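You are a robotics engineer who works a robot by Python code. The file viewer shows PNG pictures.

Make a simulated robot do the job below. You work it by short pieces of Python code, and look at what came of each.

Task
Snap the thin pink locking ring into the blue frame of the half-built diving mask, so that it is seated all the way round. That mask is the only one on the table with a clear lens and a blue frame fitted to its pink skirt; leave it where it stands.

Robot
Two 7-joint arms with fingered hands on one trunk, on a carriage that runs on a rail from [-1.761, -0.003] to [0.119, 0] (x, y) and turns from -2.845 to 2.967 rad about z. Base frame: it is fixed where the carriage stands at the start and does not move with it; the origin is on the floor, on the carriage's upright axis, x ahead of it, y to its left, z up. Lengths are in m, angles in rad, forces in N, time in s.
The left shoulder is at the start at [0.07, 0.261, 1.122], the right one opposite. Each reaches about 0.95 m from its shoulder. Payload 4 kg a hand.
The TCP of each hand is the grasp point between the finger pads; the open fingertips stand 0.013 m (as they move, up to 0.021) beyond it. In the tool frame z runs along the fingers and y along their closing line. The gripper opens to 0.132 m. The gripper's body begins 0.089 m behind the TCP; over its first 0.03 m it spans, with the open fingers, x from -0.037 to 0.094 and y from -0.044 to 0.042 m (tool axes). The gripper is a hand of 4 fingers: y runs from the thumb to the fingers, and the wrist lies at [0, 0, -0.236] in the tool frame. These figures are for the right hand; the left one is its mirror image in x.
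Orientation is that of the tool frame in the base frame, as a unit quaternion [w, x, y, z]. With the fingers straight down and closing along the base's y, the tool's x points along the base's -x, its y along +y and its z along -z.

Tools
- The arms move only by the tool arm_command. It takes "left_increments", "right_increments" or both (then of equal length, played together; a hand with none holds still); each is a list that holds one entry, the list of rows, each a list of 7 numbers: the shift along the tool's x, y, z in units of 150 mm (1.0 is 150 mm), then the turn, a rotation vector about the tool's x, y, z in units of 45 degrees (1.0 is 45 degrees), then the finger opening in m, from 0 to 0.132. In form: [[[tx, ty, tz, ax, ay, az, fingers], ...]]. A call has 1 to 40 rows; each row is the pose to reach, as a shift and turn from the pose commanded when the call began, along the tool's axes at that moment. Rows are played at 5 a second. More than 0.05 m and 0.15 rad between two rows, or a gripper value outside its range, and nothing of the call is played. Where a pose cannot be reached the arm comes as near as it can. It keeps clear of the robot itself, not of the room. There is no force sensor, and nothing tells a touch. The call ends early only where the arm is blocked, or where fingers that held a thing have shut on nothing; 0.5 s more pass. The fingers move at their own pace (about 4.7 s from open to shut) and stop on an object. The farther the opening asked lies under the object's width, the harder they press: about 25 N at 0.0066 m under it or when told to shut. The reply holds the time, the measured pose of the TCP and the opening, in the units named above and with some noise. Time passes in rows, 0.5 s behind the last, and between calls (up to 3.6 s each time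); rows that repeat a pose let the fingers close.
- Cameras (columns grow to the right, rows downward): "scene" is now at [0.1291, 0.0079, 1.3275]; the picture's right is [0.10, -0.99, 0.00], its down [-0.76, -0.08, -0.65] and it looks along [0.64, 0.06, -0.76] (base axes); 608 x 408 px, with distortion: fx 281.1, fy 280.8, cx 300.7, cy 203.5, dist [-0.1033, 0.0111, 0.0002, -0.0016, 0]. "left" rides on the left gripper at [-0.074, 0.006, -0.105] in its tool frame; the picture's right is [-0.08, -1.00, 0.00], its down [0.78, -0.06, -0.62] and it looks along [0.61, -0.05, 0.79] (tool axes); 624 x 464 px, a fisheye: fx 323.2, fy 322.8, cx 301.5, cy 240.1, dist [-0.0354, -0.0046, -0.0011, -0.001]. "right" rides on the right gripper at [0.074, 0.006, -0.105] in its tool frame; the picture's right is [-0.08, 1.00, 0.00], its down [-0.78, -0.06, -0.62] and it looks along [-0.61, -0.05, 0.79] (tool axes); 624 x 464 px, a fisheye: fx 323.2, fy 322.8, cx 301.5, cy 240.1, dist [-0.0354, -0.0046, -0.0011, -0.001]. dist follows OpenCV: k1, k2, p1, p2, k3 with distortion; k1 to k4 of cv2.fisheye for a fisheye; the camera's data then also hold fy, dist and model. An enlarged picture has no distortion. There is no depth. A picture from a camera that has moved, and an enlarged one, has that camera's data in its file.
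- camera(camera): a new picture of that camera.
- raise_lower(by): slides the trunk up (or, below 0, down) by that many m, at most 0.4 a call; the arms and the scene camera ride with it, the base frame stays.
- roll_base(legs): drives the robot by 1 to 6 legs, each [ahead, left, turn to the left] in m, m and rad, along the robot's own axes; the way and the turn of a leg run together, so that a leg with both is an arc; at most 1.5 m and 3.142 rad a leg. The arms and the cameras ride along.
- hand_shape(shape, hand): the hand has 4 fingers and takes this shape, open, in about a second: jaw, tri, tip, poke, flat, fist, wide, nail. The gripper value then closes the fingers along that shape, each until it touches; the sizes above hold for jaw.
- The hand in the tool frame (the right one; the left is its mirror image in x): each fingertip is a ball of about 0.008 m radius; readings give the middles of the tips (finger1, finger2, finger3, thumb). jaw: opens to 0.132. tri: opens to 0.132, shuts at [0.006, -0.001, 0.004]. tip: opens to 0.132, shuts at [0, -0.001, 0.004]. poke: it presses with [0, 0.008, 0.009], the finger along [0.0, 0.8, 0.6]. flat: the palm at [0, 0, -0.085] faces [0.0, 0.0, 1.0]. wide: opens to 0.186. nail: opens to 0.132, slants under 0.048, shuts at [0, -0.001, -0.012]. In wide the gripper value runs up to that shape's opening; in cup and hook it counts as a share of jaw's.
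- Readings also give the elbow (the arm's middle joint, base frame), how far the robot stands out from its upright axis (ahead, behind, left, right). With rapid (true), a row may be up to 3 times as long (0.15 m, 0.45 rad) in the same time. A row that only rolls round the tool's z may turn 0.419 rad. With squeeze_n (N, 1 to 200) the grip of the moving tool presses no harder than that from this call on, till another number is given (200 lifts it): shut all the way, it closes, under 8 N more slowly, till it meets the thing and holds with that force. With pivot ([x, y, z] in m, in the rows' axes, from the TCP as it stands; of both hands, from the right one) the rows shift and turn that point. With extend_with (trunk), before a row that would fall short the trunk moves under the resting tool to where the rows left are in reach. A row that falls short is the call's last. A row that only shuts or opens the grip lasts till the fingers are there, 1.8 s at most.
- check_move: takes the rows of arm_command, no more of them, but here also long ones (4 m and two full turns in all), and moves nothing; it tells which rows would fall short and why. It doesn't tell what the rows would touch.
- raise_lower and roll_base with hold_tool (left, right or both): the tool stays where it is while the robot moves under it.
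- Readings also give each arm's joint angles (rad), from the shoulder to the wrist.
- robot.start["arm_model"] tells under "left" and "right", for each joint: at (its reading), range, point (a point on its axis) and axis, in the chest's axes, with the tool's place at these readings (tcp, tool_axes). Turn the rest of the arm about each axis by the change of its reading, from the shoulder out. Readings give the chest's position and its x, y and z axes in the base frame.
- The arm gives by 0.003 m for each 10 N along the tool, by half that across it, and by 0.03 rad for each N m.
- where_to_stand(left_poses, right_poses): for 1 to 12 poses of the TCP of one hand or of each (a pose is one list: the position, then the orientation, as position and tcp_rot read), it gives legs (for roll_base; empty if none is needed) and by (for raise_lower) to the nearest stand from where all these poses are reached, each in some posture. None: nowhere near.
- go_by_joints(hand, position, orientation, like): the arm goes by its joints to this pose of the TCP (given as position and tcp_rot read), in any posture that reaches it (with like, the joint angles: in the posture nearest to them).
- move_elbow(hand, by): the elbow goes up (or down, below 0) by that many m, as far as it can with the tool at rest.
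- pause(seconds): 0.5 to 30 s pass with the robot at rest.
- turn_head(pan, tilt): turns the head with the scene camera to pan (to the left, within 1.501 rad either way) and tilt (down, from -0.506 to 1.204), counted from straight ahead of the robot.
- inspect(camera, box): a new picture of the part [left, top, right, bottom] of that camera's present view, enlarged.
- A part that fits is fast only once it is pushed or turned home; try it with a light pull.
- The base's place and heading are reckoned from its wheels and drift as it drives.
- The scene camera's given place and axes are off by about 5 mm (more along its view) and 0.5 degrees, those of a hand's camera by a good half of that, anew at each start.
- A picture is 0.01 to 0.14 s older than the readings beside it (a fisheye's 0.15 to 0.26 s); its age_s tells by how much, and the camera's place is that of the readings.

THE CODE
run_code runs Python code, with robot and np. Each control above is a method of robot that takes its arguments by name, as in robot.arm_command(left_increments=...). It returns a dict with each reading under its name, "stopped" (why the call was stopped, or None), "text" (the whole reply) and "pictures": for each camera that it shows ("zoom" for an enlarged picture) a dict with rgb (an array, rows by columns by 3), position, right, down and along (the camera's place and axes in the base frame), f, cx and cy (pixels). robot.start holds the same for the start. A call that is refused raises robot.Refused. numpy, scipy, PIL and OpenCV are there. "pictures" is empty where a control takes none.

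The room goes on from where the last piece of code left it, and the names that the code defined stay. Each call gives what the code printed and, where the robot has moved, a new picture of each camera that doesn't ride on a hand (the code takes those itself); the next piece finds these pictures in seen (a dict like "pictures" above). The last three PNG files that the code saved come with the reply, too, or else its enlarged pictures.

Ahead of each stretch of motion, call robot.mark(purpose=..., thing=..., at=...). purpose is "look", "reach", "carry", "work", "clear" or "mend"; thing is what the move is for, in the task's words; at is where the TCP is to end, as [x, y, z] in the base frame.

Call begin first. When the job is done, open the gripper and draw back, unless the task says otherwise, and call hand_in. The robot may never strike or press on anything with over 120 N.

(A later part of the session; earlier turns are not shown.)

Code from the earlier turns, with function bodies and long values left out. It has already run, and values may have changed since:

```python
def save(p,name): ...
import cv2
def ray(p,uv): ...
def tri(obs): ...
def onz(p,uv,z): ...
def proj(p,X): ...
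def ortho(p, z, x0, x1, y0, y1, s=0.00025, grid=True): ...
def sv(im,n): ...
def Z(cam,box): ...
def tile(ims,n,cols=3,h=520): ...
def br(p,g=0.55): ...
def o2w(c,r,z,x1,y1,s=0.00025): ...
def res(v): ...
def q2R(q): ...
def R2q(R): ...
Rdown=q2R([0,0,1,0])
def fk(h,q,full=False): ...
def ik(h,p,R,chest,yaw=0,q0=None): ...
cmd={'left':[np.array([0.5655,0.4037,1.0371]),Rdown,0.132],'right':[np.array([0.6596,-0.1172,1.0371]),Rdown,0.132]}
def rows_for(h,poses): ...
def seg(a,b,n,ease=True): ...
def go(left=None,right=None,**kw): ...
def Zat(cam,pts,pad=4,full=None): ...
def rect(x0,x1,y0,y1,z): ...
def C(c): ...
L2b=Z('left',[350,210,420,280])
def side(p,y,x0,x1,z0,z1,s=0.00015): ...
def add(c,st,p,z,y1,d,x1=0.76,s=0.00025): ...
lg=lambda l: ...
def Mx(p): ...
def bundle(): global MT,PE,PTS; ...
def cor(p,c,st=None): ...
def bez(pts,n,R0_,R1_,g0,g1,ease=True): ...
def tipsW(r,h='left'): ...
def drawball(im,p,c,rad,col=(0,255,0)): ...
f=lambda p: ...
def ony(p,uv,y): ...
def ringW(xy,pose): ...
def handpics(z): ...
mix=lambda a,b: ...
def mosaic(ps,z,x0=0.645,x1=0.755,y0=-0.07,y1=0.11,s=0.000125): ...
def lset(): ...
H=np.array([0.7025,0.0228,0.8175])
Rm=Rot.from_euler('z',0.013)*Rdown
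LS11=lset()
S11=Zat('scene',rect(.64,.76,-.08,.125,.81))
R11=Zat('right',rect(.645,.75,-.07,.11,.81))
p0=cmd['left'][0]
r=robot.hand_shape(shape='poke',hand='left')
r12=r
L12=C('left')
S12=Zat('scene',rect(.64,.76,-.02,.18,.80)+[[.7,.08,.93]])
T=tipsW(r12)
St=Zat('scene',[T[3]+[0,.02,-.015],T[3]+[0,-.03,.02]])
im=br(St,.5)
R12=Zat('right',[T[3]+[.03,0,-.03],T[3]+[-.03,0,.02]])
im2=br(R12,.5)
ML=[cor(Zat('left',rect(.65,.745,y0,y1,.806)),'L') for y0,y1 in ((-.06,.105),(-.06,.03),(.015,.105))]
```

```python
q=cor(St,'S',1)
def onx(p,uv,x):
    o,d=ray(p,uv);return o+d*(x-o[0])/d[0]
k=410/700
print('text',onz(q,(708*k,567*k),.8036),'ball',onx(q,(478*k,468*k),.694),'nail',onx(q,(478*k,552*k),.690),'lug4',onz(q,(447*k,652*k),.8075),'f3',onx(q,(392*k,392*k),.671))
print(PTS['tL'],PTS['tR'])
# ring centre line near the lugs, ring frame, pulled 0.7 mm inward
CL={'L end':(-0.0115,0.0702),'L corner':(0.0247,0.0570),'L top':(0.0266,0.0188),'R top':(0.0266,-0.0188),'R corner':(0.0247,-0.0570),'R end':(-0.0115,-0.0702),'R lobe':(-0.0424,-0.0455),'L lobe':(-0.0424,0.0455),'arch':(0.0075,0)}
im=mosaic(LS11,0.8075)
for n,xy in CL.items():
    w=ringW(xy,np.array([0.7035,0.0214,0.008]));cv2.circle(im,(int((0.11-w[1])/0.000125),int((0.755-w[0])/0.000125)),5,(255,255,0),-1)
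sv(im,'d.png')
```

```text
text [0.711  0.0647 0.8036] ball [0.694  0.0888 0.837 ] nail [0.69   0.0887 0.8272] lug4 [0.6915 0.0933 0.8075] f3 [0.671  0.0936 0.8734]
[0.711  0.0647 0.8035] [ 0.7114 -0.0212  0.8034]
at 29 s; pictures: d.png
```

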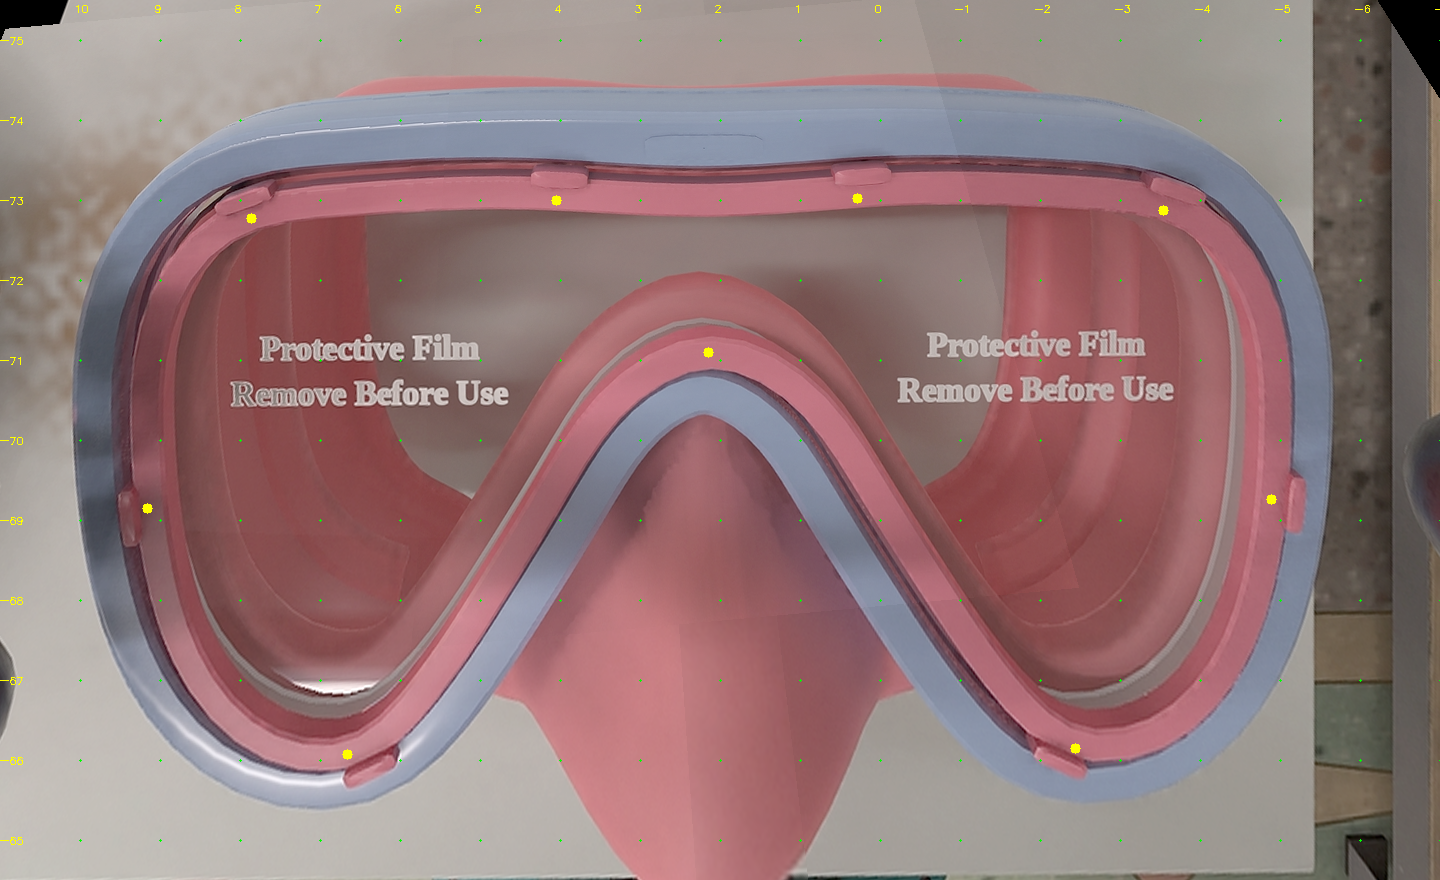

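```python
cmd['left'][2]=0.0
robot.mark(purpose='reach',thing='pink locking ring',at=[0.693,0.089,0.823])
r=go(seg(cmd['left'],([0.693,0.089,0.823],Rdown,0.0),3));r13=r
def look(r,n='a.png'):
    T=tipsW(r);print('thumb',T[3])
    St=Zat('scene',[T[3]+[0,.025,-.03],T[3]+[0,-.03,.015]]);im=br(St,.55);drawball(im,cor(St,'S',1),T[3],.009)
    Rt=Zat('right',[T[3]+[.03,0,-.03],T[3]+[-.03,0,.015]]);im2=br(Rt,.55);drawball(im2,cor(Rt,'R',2),T[3],.009)
    tile([im,im2],n,2,700);return St,Rt
V13=look(r)
```

```text
left t 30.0 pos [0.6918, 0.0899, 0.8225] err mm [-1.2  0.9 -0.5] rot err [-0.002  0.004  0.   ] open 0.0 tips [[-0.0237, 0.011, -0.0336], [0.0, 0.0127, -0.0323], [0.0234, 0.0113, -0.0324], [0.0006, -0.0004, 0.0032]] chest z 1.1217
thumb [0.6912 0.0895 0.8193]
at 30 s; pictures: scene, a.png
```

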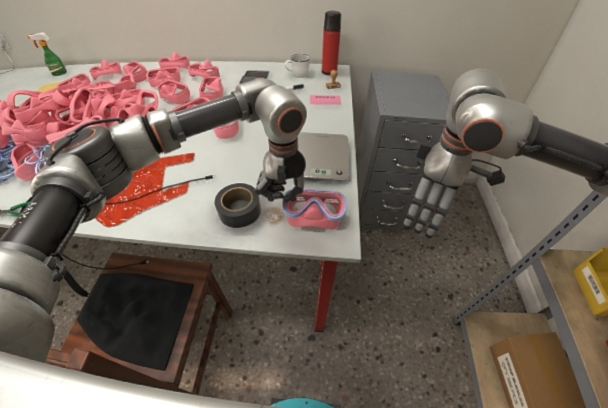

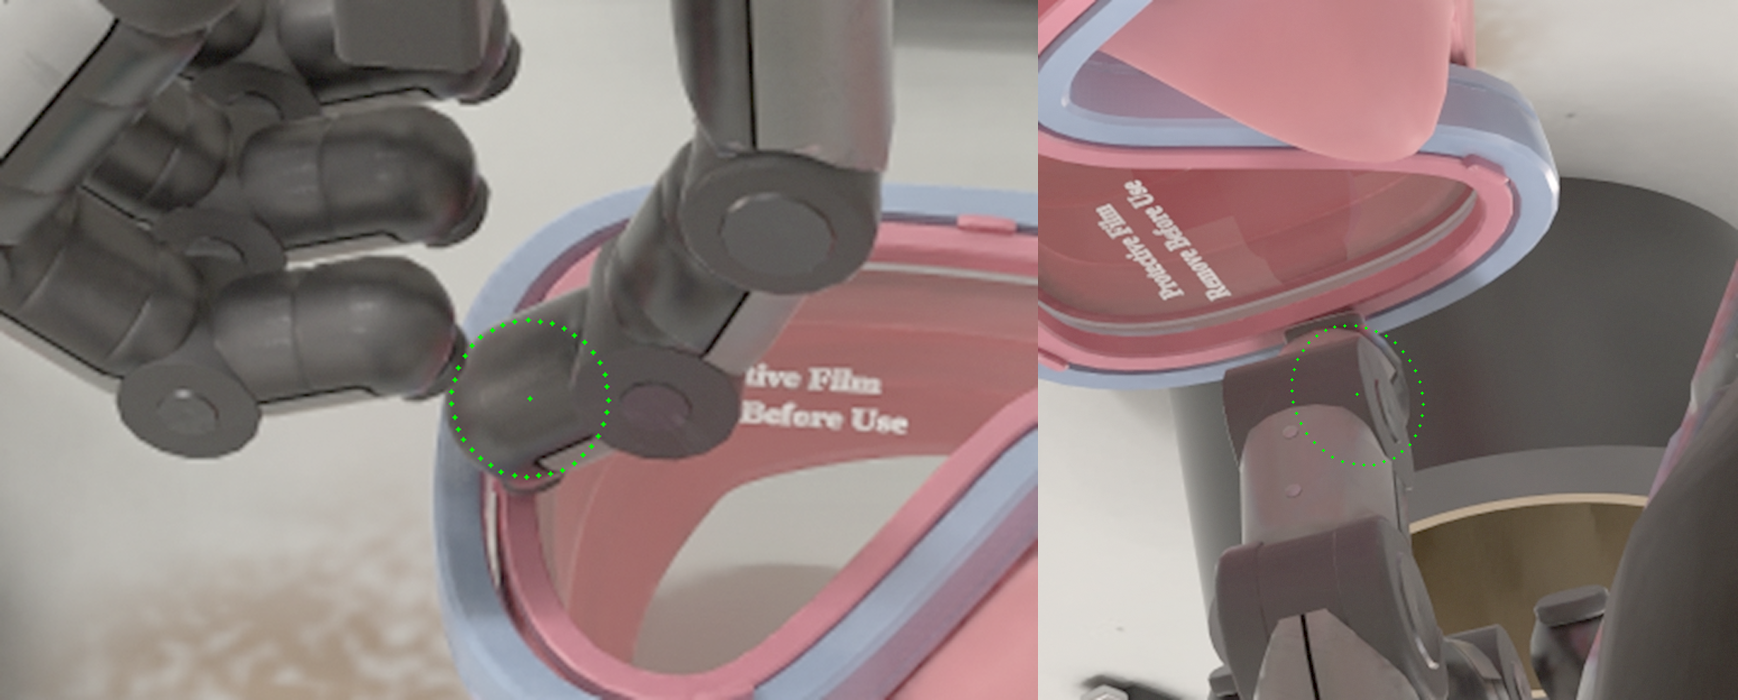

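```python
robot.mark(purpose='work',thing='pink locking ring',at=[0.693,0.090,0.8115])
r=go([(np.array([0.693,0.090,z]),Rdown,0.0) for z in (0.820,0.817,0.814,0.8115)]);r14=r
V14=look(r)
def masks(): return Zat('scene',rect(.64,.76,-.08,.125,.81)),Zat('right',rect(.645,.75,-.07,.11,.81))
S14,R14=masks();tile([S14,br(R14,.75)],'b.png',2,760)
```

```text
left t 31.3 pos [0.6926, 0.0892, 0.8176] err mm [-0.4 -0.8  6.1] rot err [-0.002 -0.002 -0.002] open 0.0 tips [[-0.0237, 0.011, -0.0336], [0.0, 0.0127, -0.0323], [0.0234, 0.0113, -0.0324], [0.0004, 0.005, 0.0017]] chest z 1.1215
thumb [0.6922 0.0942 0.8159]
at 31 s; pictures: scene, a.png, b.png
```

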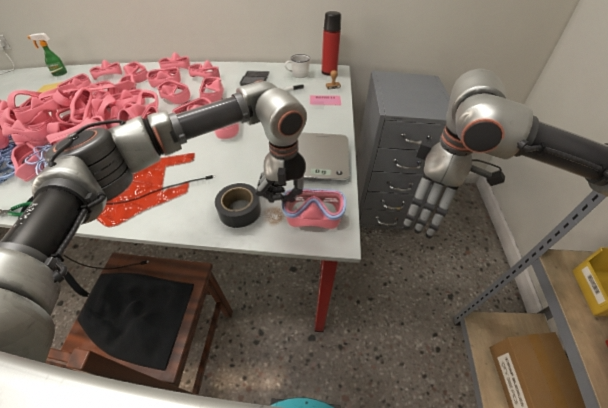

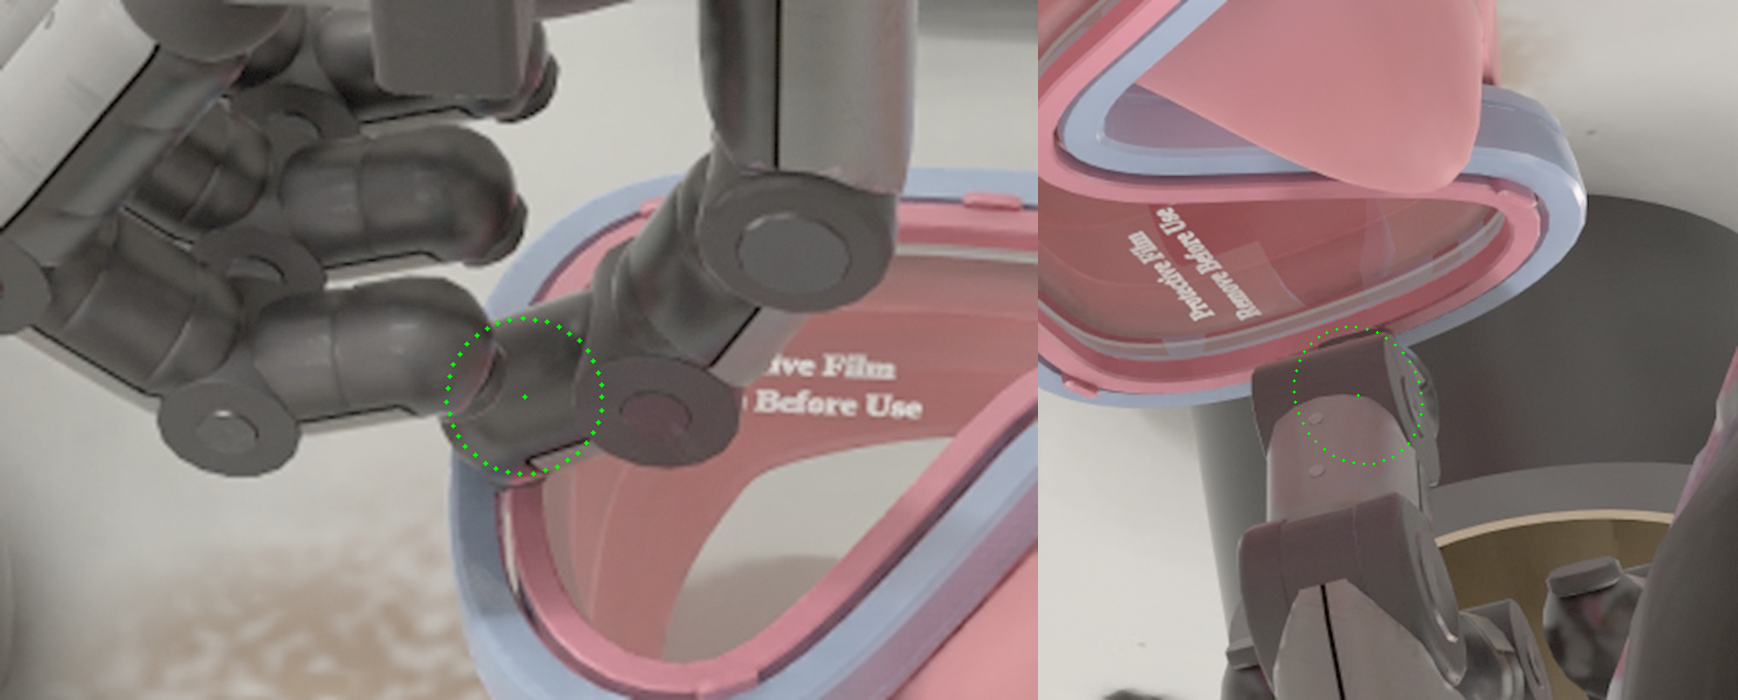

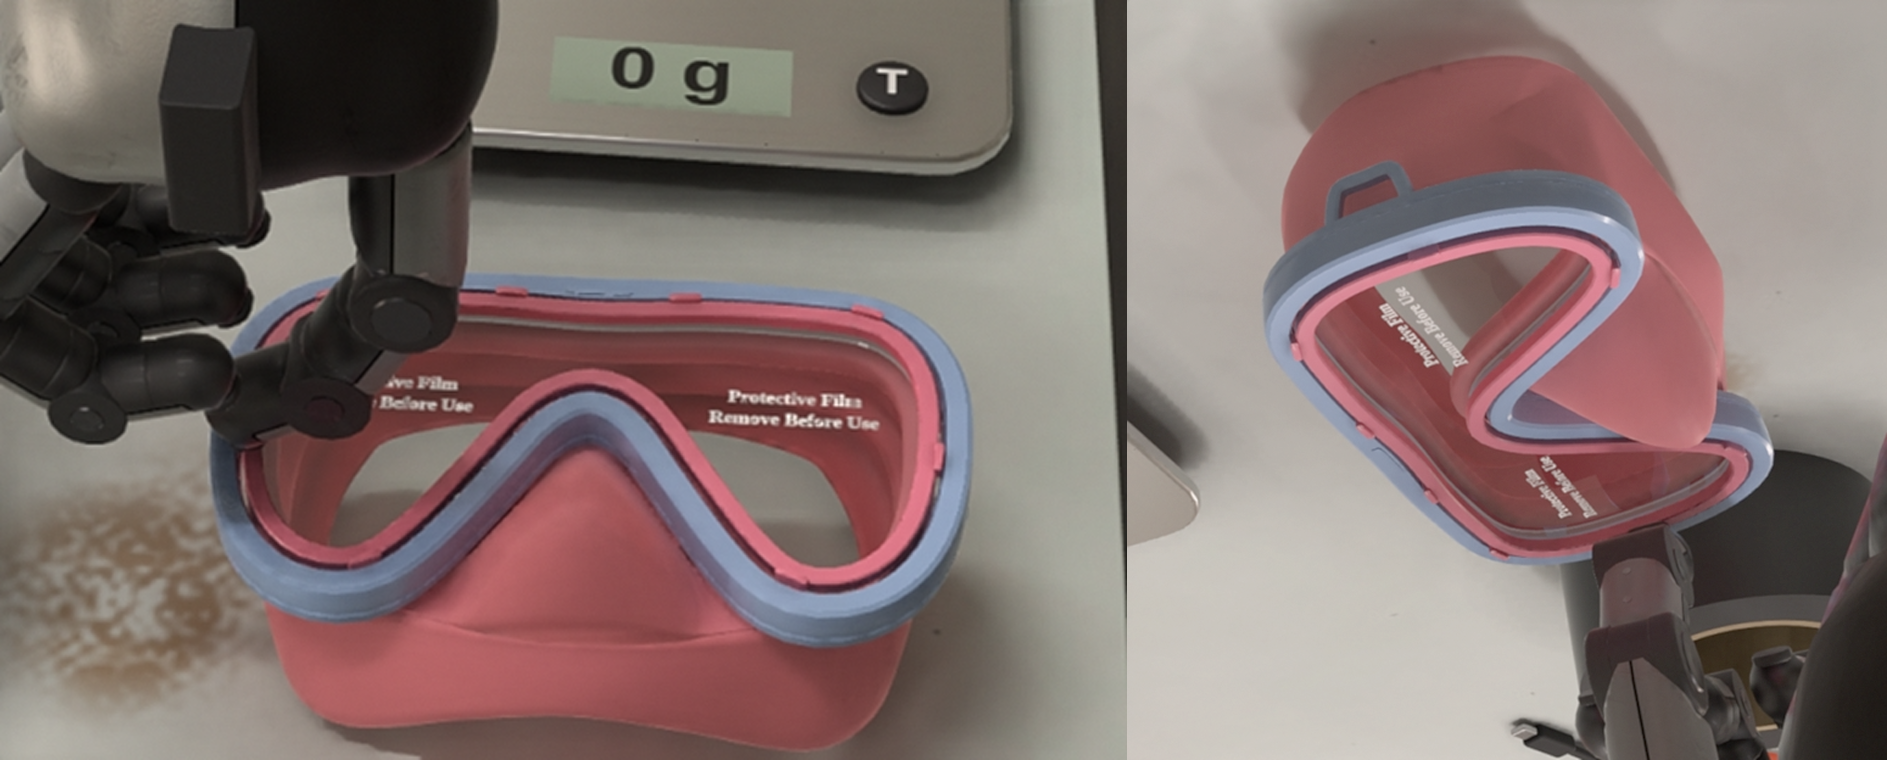

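```python
def lmask(): return [cor(Zat('left',rect(.65,.745,y0,y1,.806)),'L') for y0,y1 in ((-.06,.105),(-.06,.03),(.015,.105))]
ML14=lmask();sv(mosaic(ML14,0.807),'c.png')
sv(np.vstack([np.hstack([ortho(cor(p,c,st),0.806,0.63,0.76,-0.08,0.12,0.00021) for p,c,st in ((S_,'S',1),(R_,'R',2))]) for S_,R_ in ((S11,R11),(S14,R14))]),'e.png')
tile([br(Zat('left',rect(.69,.74,.06,.105,.806)),.7),br(Zat('scene',rect(.665,.70,.07,.105,.806)),.6)],'d.png',2,700)
```

```text
at 31 s; pictures: c.png, e.png, d.png
```

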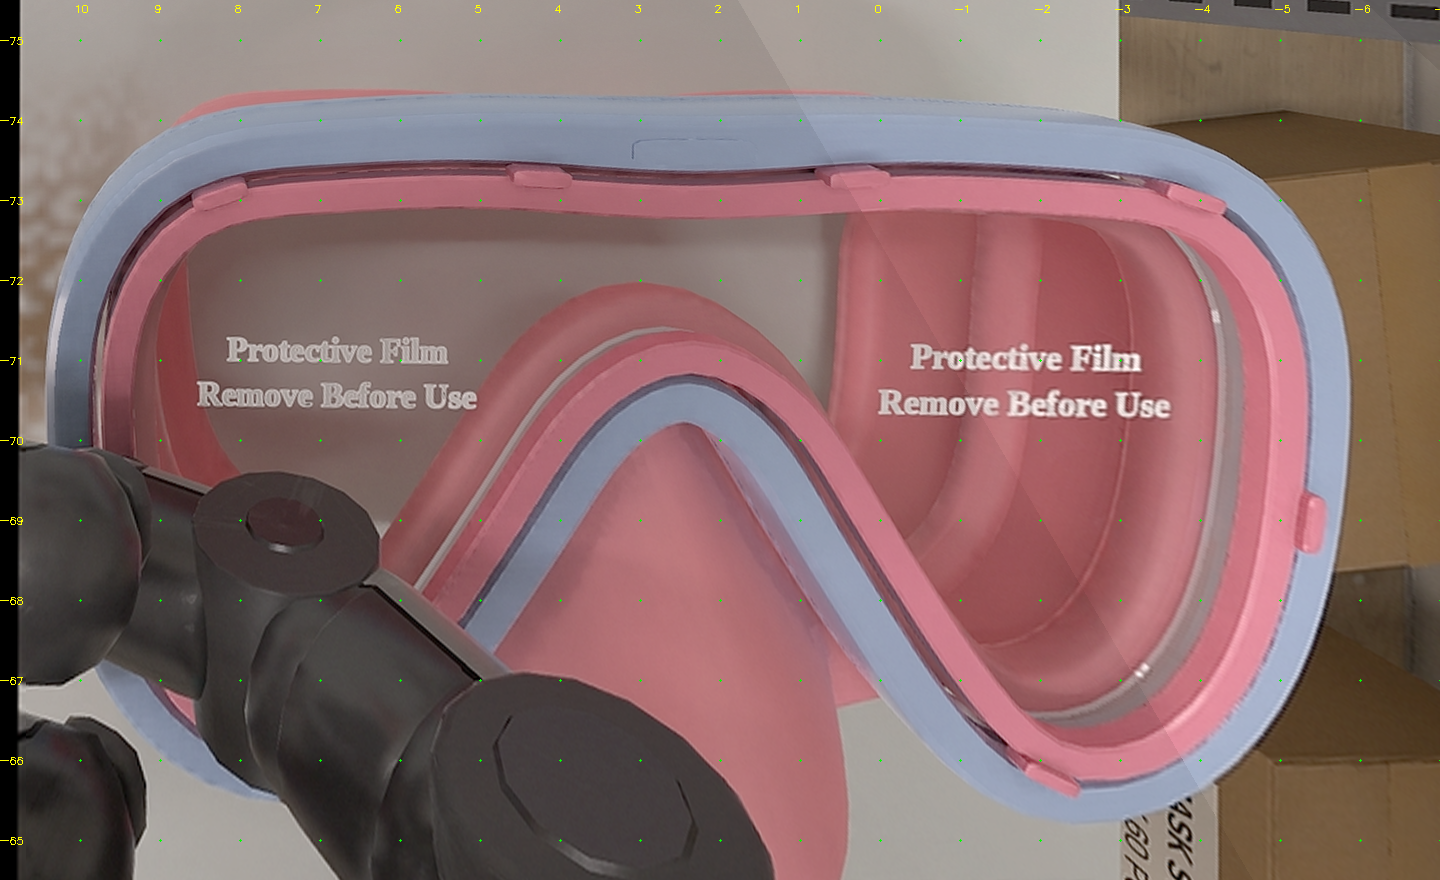

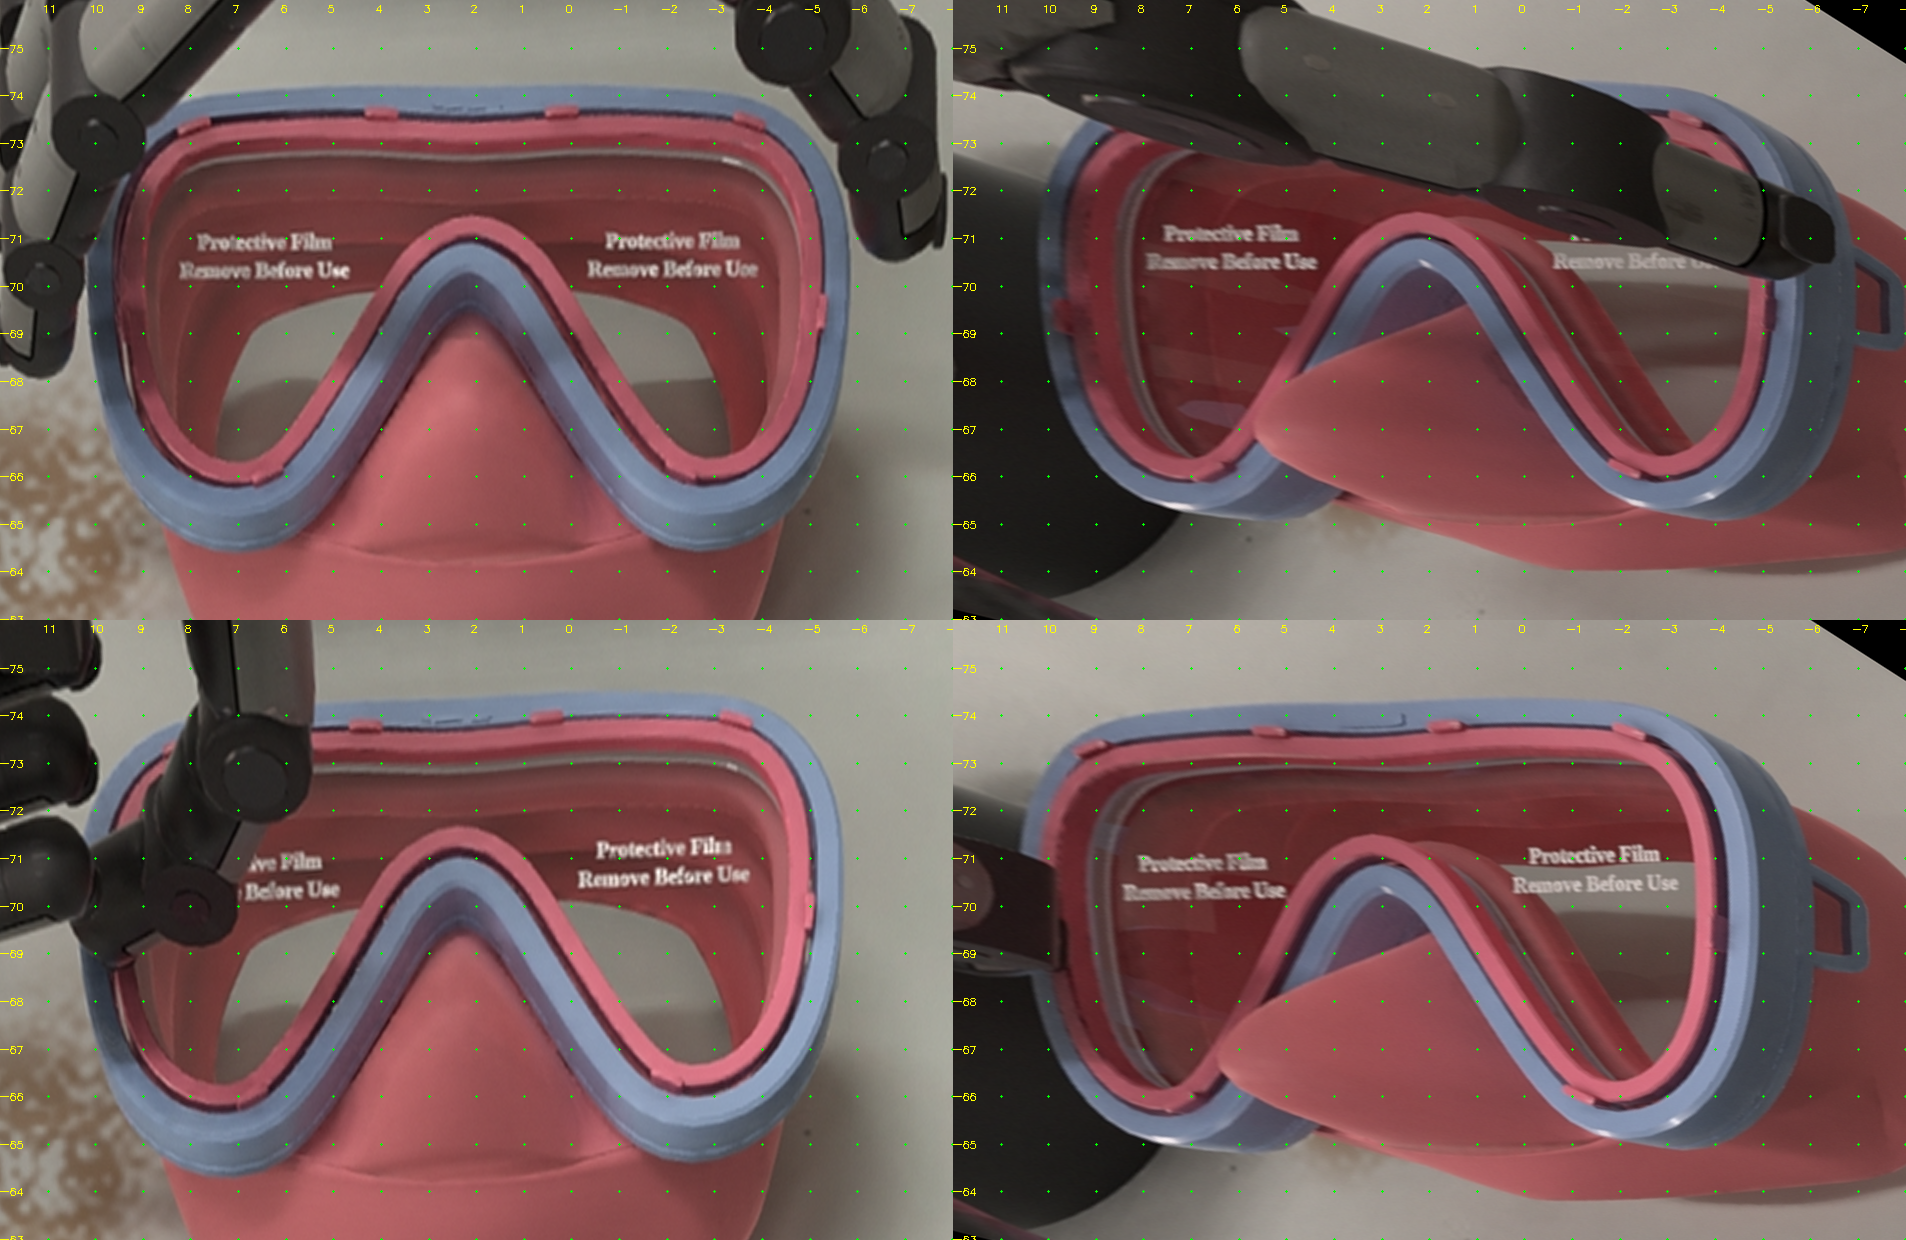

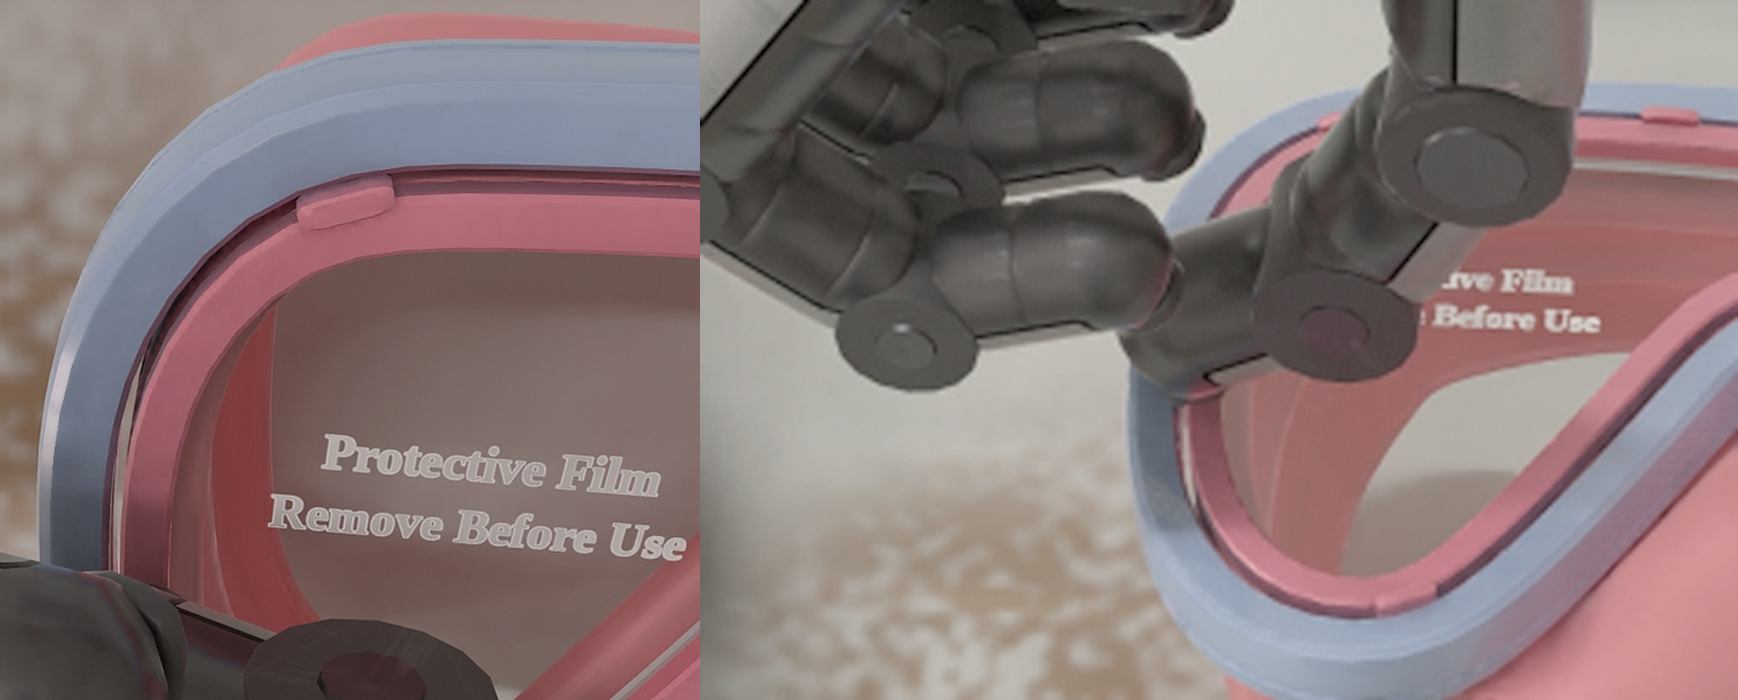

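```python
RP=np.array([0.7042,0.0215,0.008])
def PP(n,z): w=ringW(CL[n],RP);return np.array([w[0],w[1],z])
robot.mark(purpose='reach',thing='pink locking ring',at=list(PP('L corner',0.824)))
p0=cmd['left'][0]
path=[(np.array([p0[0],p0[1],z]),Rdown,0.0) for z in (0.816,0.822)]+[((p0+PP('L corner',0))/2*[1,1,0]+[0,0,0.828],Rdown,0.0),(PP('L corner',0.824),Rdown,0.0)]
path.insert(2,(np.array([p0[0]+0.003,p0[1]-0.001,0.827]),Rdown,0.0))
r=go(path);r15=r
S15,R15=masks()
def cmp(pairs,n='e.png'): sv(np.vstack([np.hstack([ortho(cor(dict(p,rgb=br(p,.75)),c,st),0.806,0.64,0.755,-0.075,0.115,0.0002) for p,c,st in ((S_,'S',1),(R_,'R',2))]) for S_,R_ in pairs]),n)
cmp([(S11,R11),(S15,R15)])
def lugpics(xy):
    b=rect(xy[0]-.012,xy[0]+.012,xy[1]-.012,xy[1]+.012,.806)
    return [br(Zat(c,b,pad=2),.7) for c in ('scene','right','left')]
tile(lugpics((0.692,0.094)),'d.png',3,560)
```

```text
left t 32.8 pos [0.7279, 0.0803, 0.8241] err mm [-0.5  1.6  0.1] rot err [ 0.002  0.004 -0.002] open 0.0 tips [[-0.0237, 0.011, -0.0336], [0.0, 0.0127, -0.0323], [0.0234, 0.0113, -0.0324], [-0.0006, -0.0011, 0.0047]] chest z 1.1222
at 33 s; pictures: scene, e.png, d.png
```

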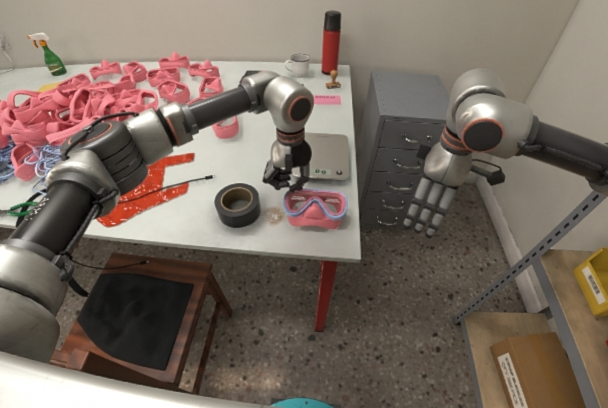

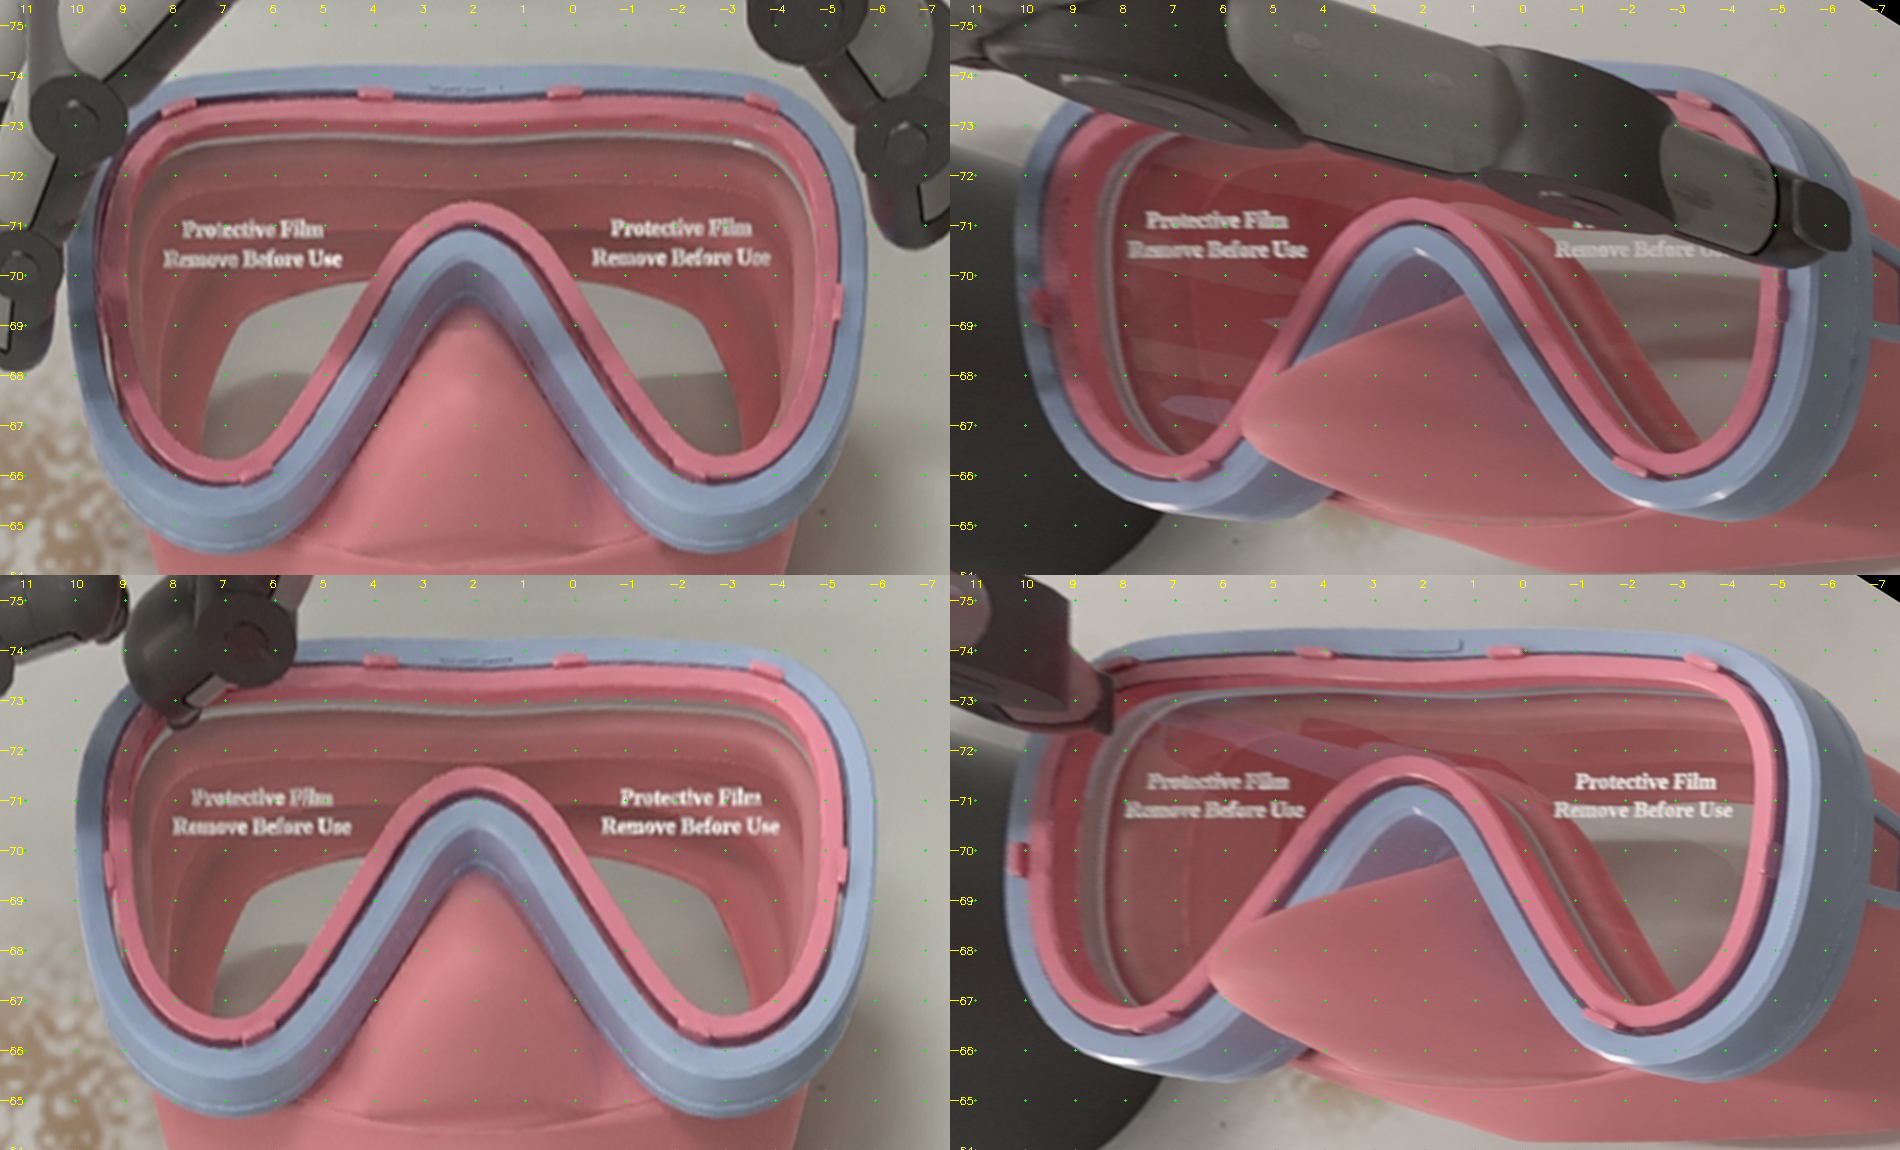

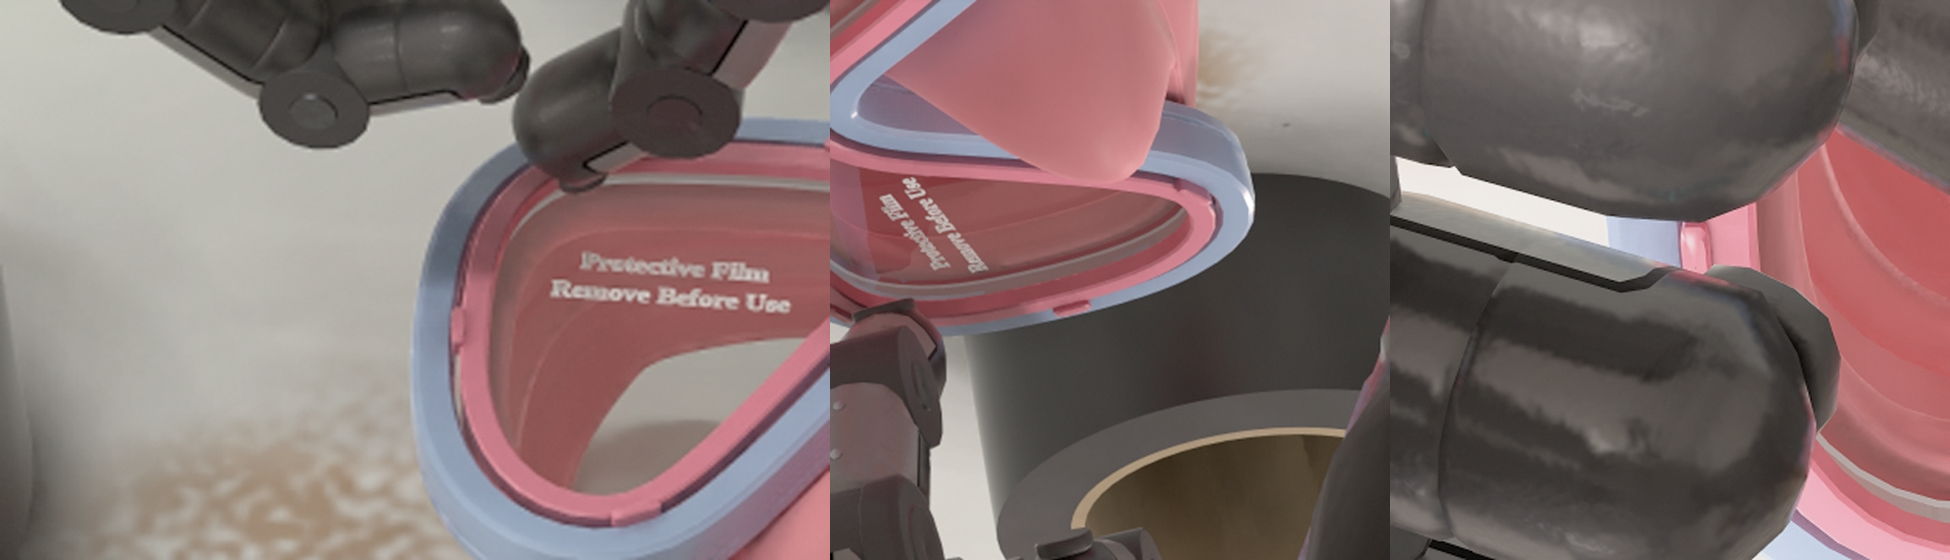

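```python
V15=(Zat('scene',rect(.66,.73,.06,.11,.806)),Zat('right',rect(.66,.73,.07,.105,.806)))
rowsI=[]
for c,st,k in (('R',2,1),('S',1,0)):
    rowsI.append(np.hstack([ortho(cor(dict(V[k],rgb=br(V[k],.7)),c,st),0.806,0.65,0.74,0.055,0.115,0.0001) for V in (V13,V14,V15)]))
sv(rowsI[0],'a.png');sv(rowsI[1],'b.png')
ML15=lmask();sv(mosaic(ML15,0.8065),'c.png')
```

```text
at 33 s; pictures: a.png, b.png, c.png
```

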